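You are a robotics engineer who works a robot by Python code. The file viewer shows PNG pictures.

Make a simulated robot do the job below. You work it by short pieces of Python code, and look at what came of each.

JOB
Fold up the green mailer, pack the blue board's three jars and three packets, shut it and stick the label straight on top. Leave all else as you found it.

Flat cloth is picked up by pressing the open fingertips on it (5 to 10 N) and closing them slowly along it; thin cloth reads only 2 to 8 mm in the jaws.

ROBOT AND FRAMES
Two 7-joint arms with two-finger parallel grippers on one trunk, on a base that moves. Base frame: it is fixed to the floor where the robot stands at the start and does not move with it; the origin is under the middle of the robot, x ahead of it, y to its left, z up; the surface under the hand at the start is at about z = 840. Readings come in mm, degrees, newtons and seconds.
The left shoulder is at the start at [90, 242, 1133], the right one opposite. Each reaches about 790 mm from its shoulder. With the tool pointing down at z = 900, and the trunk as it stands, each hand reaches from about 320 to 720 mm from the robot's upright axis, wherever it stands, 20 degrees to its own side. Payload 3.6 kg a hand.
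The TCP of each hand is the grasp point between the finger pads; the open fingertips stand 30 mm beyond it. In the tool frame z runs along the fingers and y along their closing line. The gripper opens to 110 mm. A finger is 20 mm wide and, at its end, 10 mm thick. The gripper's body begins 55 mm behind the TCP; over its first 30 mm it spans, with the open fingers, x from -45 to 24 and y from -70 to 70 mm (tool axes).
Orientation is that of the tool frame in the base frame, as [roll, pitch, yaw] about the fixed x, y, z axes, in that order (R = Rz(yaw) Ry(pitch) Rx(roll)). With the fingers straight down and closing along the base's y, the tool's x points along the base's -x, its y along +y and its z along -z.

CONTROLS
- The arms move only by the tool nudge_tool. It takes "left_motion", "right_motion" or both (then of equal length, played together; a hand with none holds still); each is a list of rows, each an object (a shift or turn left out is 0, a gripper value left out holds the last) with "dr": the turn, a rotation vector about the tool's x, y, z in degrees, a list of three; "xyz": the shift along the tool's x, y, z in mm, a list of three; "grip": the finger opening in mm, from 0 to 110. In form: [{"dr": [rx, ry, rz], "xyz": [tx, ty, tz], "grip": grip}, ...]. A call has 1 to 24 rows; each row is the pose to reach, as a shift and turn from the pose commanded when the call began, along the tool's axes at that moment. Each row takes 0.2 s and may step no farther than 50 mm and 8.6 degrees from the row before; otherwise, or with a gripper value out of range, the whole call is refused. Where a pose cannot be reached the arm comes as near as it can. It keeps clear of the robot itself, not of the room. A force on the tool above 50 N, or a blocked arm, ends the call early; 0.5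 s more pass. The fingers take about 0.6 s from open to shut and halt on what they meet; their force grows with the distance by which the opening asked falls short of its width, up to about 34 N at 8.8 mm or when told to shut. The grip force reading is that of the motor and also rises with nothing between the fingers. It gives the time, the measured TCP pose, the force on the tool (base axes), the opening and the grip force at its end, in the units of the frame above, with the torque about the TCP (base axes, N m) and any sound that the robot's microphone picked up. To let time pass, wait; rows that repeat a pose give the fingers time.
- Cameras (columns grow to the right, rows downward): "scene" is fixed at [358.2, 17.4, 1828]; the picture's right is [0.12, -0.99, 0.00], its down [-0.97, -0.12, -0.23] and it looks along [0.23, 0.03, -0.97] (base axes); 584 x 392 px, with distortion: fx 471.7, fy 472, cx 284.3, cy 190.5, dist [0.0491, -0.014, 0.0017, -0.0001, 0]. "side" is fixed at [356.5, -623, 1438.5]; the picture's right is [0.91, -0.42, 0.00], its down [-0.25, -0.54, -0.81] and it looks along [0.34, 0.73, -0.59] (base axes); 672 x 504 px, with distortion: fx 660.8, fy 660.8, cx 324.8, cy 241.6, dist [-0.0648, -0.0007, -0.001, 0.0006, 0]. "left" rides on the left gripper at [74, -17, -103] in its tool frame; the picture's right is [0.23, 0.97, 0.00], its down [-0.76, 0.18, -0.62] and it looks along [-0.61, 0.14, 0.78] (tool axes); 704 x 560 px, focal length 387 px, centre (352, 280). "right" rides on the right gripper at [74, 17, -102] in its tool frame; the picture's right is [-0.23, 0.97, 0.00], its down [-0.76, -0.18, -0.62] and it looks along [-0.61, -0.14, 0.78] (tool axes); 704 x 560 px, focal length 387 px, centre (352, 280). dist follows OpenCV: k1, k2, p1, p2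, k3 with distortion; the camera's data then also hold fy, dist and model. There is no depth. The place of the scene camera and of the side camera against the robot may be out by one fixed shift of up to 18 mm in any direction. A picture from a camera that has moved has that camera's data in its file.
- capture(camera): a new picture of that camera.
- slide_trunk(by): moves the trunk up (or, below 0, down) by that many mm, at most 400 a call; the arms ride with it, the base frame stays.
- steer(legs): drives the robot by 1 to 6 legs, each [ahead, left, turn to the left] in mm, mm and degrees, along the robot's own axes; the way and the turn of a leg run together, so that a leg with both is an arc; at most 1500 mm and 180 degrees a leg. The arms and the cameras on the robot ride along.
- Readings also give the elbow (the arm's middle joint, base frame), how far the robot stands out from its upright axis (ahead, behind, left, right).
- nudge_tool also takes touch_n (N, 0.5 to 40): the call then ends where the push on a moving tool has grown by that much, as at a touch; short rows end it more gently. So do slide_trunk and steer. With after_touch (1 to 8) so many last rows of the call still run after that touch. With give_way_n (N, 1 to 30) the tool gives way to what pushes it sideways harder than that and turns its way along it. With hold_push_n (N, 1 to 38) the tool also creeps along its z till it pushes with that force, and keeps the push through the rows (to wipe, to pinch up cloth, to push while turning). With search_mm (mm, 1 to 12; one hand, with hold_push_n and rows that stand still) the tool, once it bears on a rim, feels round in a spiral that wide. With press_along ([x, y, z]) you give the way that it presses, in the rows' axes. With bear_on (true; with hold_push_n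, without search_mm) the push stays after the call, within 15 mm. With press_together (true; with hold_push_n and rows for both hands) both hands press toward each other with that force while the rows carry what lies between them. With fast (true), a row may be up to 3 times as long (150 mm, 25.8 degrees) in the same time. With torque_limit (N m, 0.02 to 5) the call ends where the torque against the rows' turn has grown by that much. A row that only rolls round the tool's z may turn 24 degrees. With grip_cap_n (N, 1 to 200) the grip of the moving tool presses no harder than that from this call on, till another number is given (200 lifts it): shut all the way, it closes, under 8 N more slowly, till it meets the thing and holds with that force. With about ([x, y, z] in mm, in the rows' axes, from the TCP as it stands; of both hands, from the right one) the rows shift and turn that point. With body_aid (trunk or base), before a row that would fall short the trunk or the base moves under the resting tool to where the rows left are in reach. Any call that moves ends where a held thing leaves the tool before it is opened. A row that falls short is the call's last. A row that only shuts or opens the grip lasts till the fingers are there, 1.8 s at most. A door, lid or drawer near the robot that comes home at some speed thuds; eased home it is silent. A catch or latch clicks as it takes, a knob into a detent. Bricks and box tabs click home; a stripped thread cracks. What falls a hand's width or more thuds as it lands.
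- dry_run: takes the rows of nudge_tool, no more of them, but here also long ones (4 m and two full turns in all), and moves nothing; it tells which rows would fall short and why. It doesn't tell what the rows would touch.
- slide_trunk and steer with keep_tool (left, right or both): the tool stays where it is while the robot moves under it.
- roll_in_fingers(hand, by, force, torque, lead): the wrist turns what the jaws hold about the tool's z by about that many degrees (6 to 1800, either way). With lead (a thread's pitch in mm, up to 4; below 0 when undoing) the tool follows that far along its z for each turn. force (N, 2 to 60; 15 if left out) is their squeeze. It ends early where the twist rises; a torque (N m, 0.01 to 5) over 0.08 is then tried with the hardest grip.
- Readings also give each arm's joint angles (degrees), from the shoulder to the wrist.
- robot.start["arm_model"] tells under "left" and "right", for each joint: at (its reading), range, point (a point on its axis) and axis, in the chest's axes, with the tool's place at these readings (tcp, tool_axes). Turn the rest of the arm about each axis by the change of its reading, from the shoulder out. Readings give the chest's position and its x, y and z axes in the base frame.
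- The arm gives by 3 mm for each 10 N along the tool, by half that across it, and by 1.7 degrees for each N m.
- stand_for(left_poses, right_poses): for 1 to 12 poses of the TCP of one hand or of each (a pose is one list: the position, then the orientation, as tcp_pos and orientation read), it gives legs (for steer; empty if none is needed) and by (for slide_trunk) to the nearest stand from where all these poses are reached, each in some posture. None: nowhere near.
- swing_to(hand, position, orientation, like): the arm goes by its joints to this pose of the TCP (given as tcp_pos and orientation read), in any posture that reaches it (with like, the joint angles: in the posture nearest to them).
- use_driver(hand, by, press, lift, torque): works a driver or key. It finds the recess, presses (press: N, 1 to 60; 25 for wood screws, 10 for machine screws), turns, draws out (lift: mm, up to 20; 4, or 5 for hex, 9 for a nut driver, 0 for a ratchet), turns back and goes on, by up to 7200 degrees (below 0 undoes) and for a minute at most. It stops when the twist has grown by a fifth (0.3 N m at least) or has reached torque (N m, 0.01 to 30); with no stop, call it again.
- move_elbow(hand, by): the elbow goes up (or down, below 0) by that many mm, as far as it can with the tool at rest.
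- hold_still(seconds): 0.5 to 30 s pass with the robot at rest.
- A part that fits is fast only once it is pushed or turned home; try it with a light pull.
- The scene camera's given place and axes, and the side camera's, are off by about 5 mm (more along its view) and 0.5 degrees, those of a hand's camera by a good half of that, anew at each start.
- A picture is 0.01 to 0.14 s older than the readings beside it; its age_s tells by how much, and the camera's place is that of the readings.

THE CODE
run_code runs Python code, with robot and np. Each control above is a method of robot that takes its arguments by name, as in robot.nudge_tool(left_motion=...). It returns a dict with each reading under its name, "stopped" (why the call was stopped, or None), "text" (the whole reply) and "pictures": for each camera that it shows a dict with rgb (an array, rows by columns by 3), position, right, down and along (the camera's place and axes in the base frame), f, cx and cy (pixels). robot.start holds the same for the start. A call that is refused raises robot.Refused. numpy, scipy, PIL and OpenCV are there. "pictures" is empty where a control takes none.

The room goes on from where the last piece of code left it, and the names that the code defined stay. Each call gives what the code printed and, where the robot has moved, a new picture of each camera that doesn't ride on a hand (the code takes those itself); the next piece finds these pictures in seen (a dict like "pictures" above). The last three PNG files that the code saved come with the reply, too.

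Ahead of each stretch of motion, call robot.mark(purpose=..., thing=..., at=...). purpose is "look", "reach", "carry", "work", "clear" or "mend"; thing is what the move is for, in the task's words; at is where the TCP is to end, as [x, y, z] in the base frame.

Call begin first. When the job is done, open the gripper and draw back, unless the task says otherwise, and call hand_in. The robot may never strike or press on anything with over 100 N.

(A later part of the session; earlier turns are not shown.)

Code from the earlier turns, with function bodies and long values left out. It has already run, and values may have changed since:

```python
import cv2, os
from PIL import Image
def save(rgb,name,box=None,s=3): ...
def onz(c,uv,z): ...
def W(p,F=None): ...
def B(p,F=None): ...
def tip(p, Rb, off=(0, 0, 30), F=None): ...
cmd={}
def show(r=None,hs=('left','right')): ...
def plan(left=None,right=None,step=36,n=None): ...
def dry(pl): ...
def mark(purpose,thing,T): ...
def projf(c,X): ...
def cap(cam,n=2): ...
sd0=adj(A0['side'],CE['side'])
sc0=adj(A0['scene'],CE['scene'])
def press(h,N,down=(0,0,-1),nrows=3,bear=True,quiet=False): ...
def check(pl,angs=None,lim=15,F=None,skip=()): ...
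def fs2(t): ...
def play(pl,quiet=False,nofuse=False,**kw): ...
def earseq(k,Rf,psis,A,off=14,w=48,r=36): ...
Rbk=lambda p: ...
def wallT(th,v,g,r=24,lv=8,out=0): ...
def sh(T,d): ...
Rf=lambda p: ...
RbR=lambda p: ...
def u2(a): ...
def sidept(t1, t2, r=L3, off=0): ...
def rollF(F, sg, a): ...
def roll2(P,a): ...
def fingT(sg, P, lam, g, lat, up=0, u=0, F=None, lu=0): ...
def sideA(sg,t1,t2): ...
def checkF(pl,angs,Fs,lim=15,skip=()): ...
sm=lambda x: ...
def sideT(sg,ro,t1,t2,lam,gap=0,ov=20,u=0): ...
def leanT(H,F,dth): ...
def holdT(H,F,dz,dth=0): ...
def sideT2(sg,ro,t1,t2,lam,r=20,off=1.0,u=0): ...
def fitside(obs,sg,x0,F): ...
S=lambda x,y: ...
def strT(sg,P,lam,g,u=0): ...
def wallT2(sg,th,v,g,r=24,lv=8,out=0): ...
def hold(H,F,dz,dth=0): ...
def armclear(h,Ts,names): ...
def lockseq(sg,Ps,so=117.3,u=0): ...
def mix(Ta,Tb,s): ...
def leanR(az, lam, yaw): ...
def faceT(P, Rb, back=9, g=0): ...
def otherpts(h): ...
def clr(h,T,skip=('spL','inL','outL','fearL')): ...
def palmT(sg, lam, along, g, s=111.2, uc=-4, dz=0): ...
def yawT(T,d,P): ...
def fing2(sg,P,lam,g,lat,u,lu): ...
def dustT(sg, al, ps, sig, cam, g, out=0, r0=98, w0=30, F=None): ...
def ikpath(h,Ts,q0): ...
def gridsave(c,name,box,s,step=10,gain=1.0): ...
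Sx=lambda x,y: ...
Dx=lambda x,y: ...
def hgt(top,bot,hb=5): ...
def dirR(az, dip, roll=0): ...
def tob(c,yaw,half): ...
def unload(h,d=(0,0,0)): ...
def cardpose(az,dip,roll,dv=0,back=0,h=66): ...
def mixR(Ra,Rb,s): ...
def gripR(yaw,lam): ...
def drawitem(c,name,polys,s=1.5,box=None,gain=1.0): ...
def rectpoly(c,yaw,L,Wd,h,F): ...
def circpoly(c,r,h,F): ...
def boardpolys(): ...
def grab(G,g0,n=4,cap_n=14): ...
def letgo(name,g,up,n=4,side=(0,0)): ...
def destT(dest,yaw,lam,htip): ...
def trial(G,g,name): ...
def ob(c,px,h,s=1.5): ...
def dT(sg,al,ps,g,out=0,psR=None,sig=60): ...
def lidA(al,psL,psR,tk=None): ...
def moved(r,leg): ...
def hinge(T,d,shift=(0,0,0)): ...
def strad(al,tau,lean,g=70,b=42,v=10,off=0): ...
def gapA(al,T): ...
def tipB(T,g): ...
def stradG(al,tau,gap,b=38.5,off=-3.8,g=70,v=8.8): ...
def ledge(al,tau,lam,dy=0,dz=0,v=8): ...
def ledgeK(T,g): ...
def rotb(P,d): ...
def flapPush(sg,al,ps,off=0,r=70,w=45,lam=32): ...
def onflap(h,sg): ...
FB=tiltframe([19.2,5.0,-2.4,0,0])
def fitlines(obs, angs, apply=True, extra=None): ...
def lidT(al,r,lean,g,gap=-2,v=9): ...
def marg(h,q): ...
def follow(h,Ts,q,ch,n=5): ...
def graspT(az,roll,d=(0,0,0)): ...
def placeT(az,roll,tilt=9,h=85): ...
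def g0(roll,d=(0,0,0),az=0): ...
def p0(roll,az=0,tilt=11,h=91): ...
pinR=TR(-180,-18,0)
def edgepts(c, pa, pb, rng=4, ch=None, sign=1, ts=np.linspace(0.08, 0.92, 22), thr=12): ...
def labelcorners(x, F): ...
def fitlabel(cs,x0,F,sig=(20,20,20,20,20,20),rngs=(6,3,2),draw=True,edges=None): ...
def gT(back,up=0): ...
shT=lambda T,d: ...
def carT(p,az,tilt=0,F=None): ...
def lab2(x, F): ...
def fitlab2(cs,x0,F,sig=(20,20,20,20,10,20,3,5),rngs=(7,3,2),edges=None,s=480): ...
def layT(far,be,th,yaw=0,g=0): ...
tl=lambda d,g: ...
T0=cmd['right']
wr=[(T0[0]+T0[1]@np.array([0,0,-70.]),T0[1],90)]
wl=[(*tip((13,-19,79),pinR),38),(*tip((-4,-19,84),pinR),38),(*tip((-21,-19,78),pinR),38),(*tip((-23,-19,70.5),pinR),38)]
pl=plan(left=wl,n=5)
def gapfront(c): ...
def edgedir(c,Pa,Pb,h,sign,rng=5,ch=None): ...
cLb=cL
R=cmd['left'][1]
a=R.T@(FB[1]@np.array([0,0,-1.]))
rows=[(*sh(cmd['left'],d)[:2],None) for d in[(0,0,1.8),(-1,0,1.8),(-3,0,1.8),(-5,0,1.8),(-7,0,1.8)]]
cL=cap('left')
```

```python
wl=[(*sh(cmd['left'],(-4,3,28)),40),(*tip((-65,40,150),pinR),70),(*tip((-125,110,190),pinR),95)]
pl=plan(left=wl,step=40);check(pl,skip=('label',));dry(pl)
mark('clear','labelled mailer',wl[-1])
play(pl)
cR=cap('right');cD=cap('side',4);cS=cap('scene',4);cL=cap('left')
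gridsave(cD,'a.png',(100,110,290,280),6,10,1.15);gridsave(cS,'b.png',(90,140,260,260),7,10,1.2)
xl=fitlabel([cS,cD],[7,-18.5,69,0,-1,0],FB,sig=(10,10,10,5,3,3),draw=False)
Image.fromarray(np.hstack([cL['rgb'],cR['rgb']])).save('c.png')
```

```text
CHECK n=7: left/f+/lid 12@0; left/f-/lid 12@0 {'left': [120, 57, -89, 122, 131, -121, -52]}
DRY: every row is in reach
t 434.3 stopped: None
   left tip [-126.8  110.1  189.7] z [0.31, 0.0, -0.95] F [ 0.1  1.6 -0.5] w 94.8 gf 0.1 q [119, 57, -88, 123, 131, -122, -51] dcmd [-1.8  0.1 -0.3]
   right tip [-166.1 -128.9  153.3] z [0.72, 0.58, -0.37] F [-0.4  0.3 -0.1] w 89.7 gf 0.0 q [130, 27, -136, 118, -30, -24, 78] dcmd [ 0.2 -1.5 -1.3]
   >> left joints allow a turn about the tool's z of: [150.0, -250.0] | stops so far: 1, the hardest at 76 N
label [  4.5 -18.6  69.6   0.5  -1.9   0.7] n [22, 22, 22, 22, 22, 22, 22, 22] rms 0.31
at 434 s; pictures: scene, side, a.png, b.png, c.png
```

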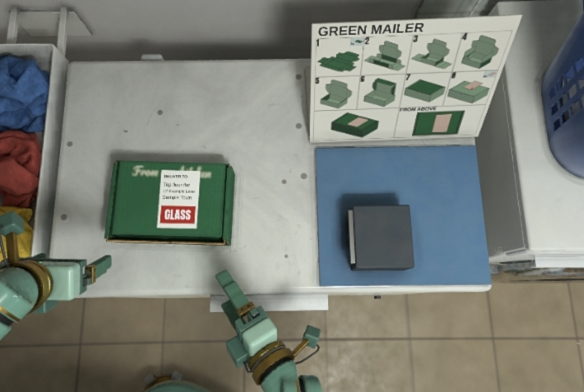

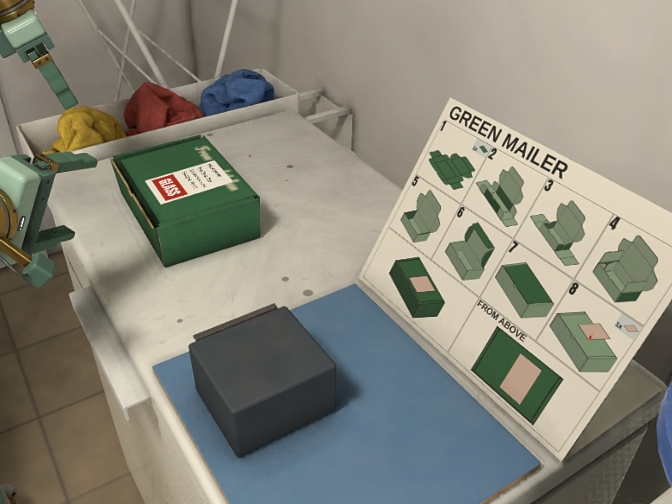

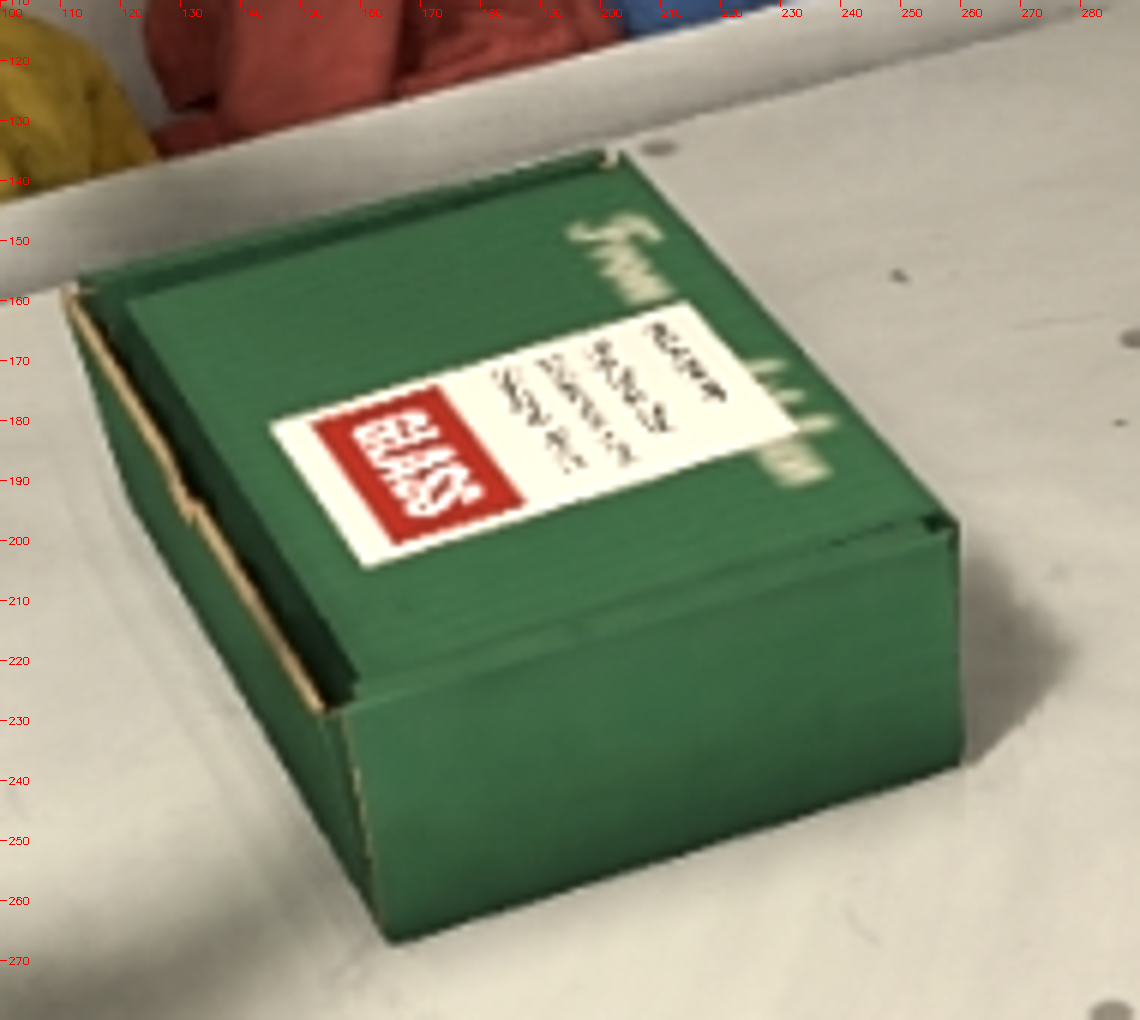

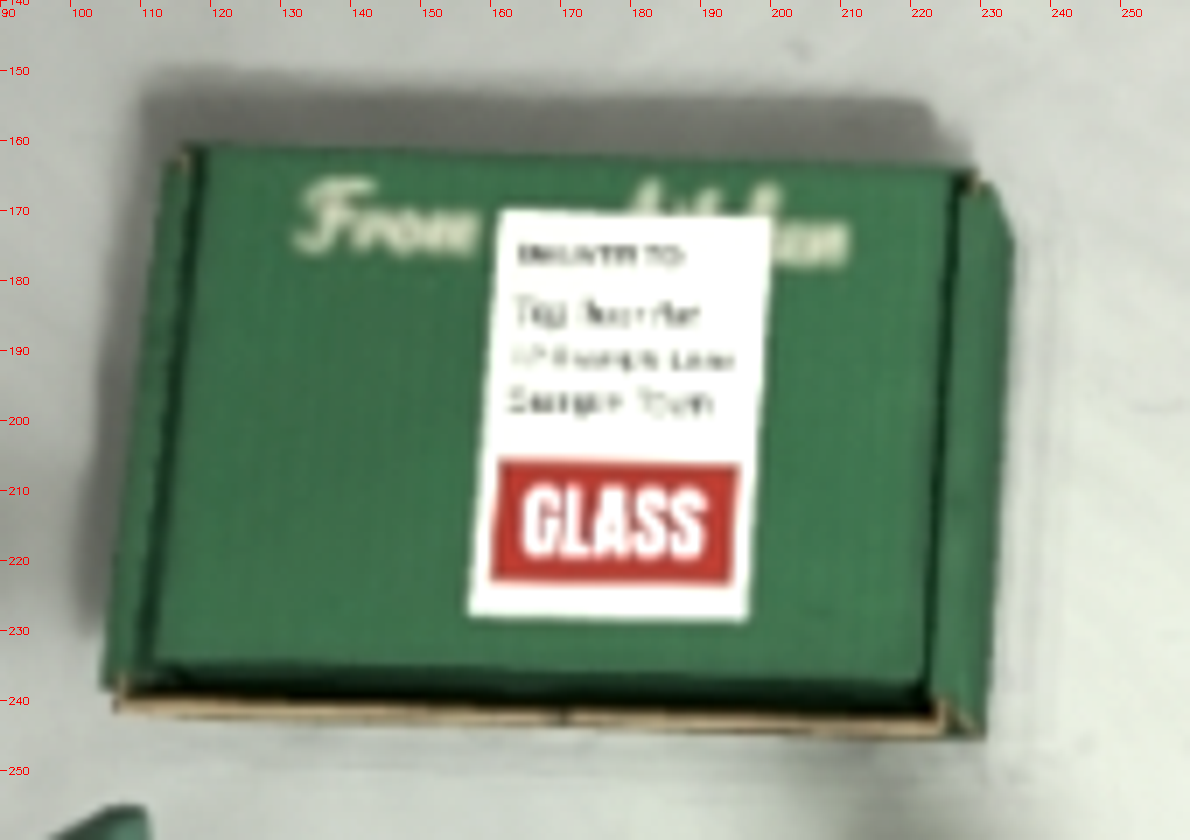

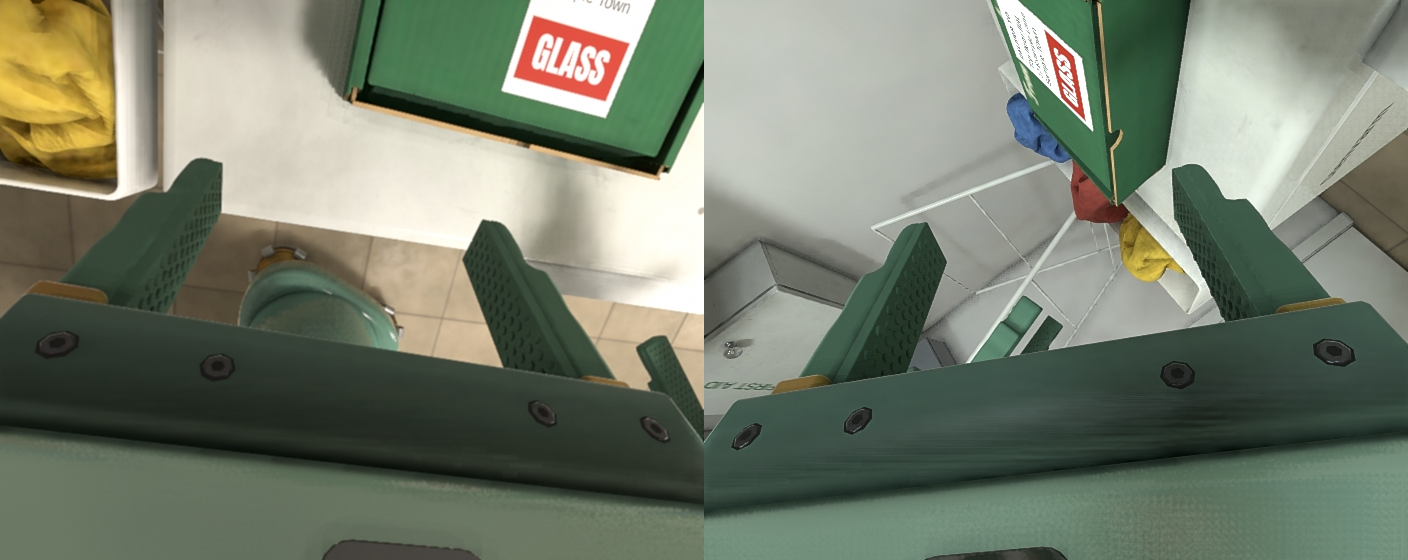

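```python
r=robot.hold_still(seconds=4)
cD2=cap('side',4);cS2=cap('scene',4)
fitlabel([cS2,cD2],xl,FB,sig=(10,10,10,5,3,3),draw=False)
print('max change over box (side):',np.abs(cv2.GaussianBlur(cD2['rgb'].astype(float)-cD['rgb'],(3,3),0))[125:275,105:270].max().round(1))
Image.fromarray(np.hstack([sc0['rgb'],cS2['rgb']])).resize((1752,588),Image.LANCZOS).save('a.png')
Image.fromarray(np.hstack([sd0['rgb'],cD2['rgb']])).resize((1747,655),Image.LANCZOS).save('b.png')
print(r['text'])
```

```text
label [  4.4 -18.6  69.6   0.5  -2.    0.7] n [22, 22, 22, 22, 22, 22, 22, 22] rms 0.32
max change over box (side): 6.2
time: 438.3
left_tcp_pos: [384.2, 356.5, 1069.8]
left_orientation: [-180.0, -17.7, 4.8]
left_contact_force: [0.6, 0.3, -0.2]
left_mean force: [0.02, 0.02, -0.1]
left_torque: [-0.01, -0.01, 0.02]
left_width: 94.8
left_gripper_force: 0.0
left_joint angles: [119.5, 56.9, -88.6, 122.4, 131.5, -121.6, -51.2]
left_elbow: [271.1, 633.4, 1199.1]
right_tcp_pos: [354.2, 96.7, 1016.2]
right_orientation: [-112.8, 15.6, -52.8]
right_contact_force: [-0.2, 0.5, 0.1]
right_mean force: [0.06, 0.08, 0.02]
right_torque: [-0.02, 0.0, 0.02]
right_width: 89.7
right_gripper_force: 0.2
right_joint angles: [130.3, 27.4, -135.5, 118.2, -29.8, -23.6, 77.9]
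right_elbow: [81.7, -205.6, 1261.1]
trunk travel left (down, up): [-252.0, 511.0]
robot x, y, heading: [-139.3, 249.2, -17.6]
stands out: [560.0, 328.0, 550.0, 441.0]
chest position: [-72.4, 229.1, 1141.0]
chest axes: [[0.9341, -0.3011, -0.1919], [0.3068, 0.9518, -0.0001], [0.1827, -0.0588, 0.9814]]
stops so far: 1, the hardest at 76 N
at 438 s; pictures: scene, side, a.png, b.png
```

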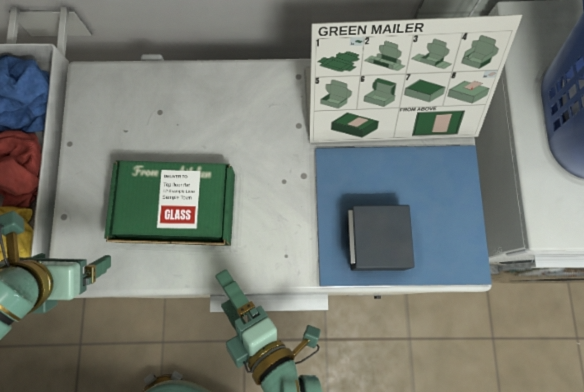

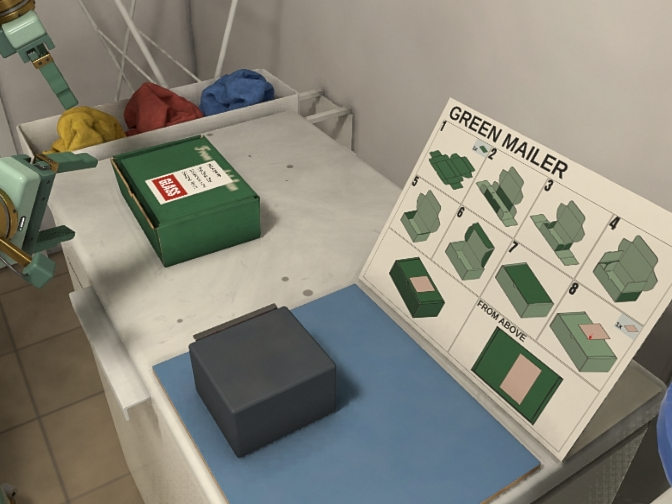

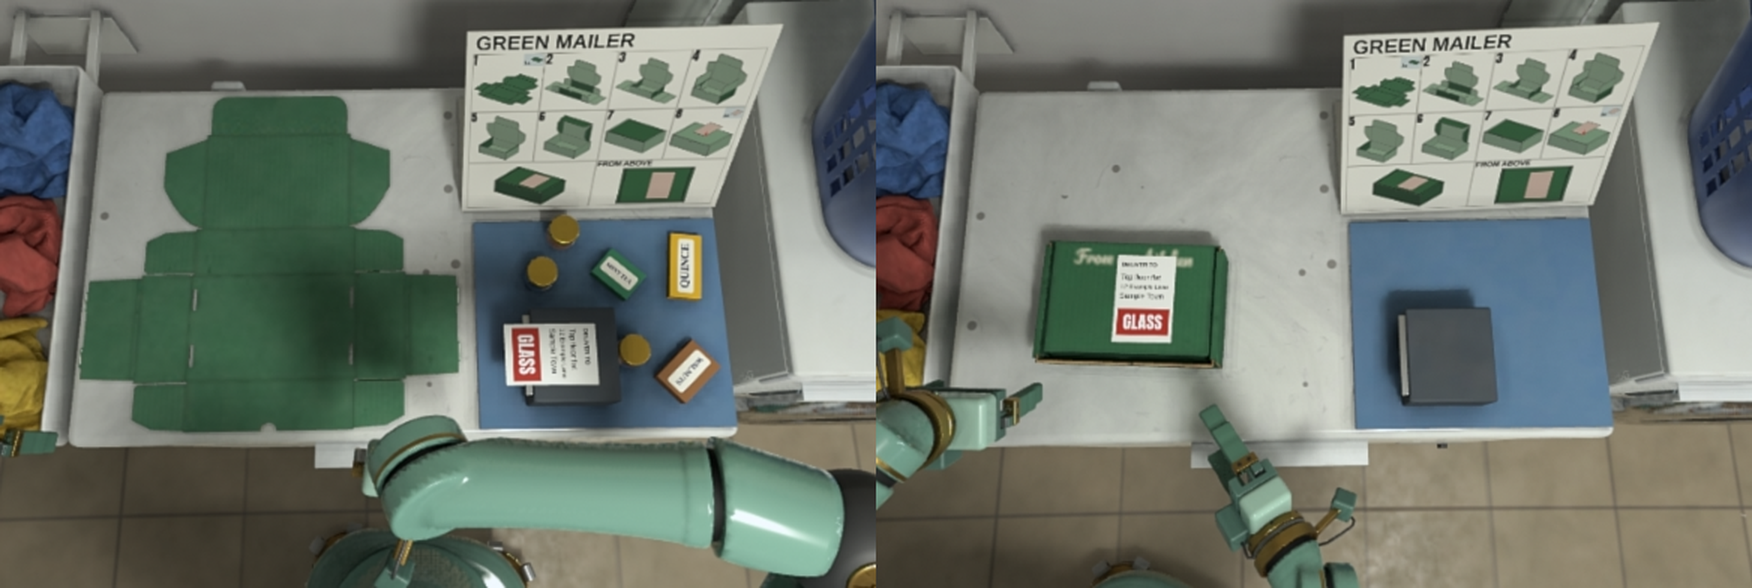

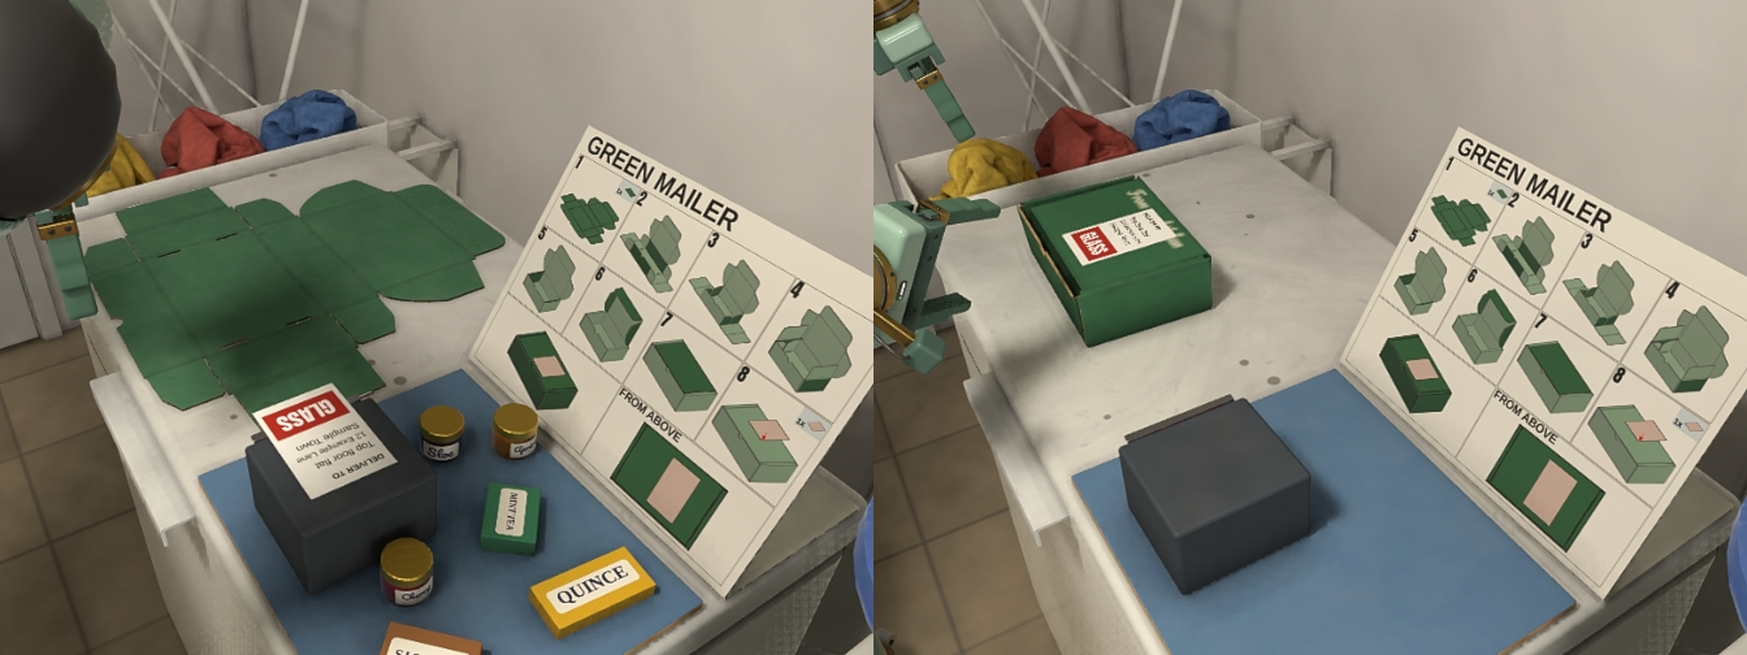

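Request:
hand_in()

```text
Handed in.
```

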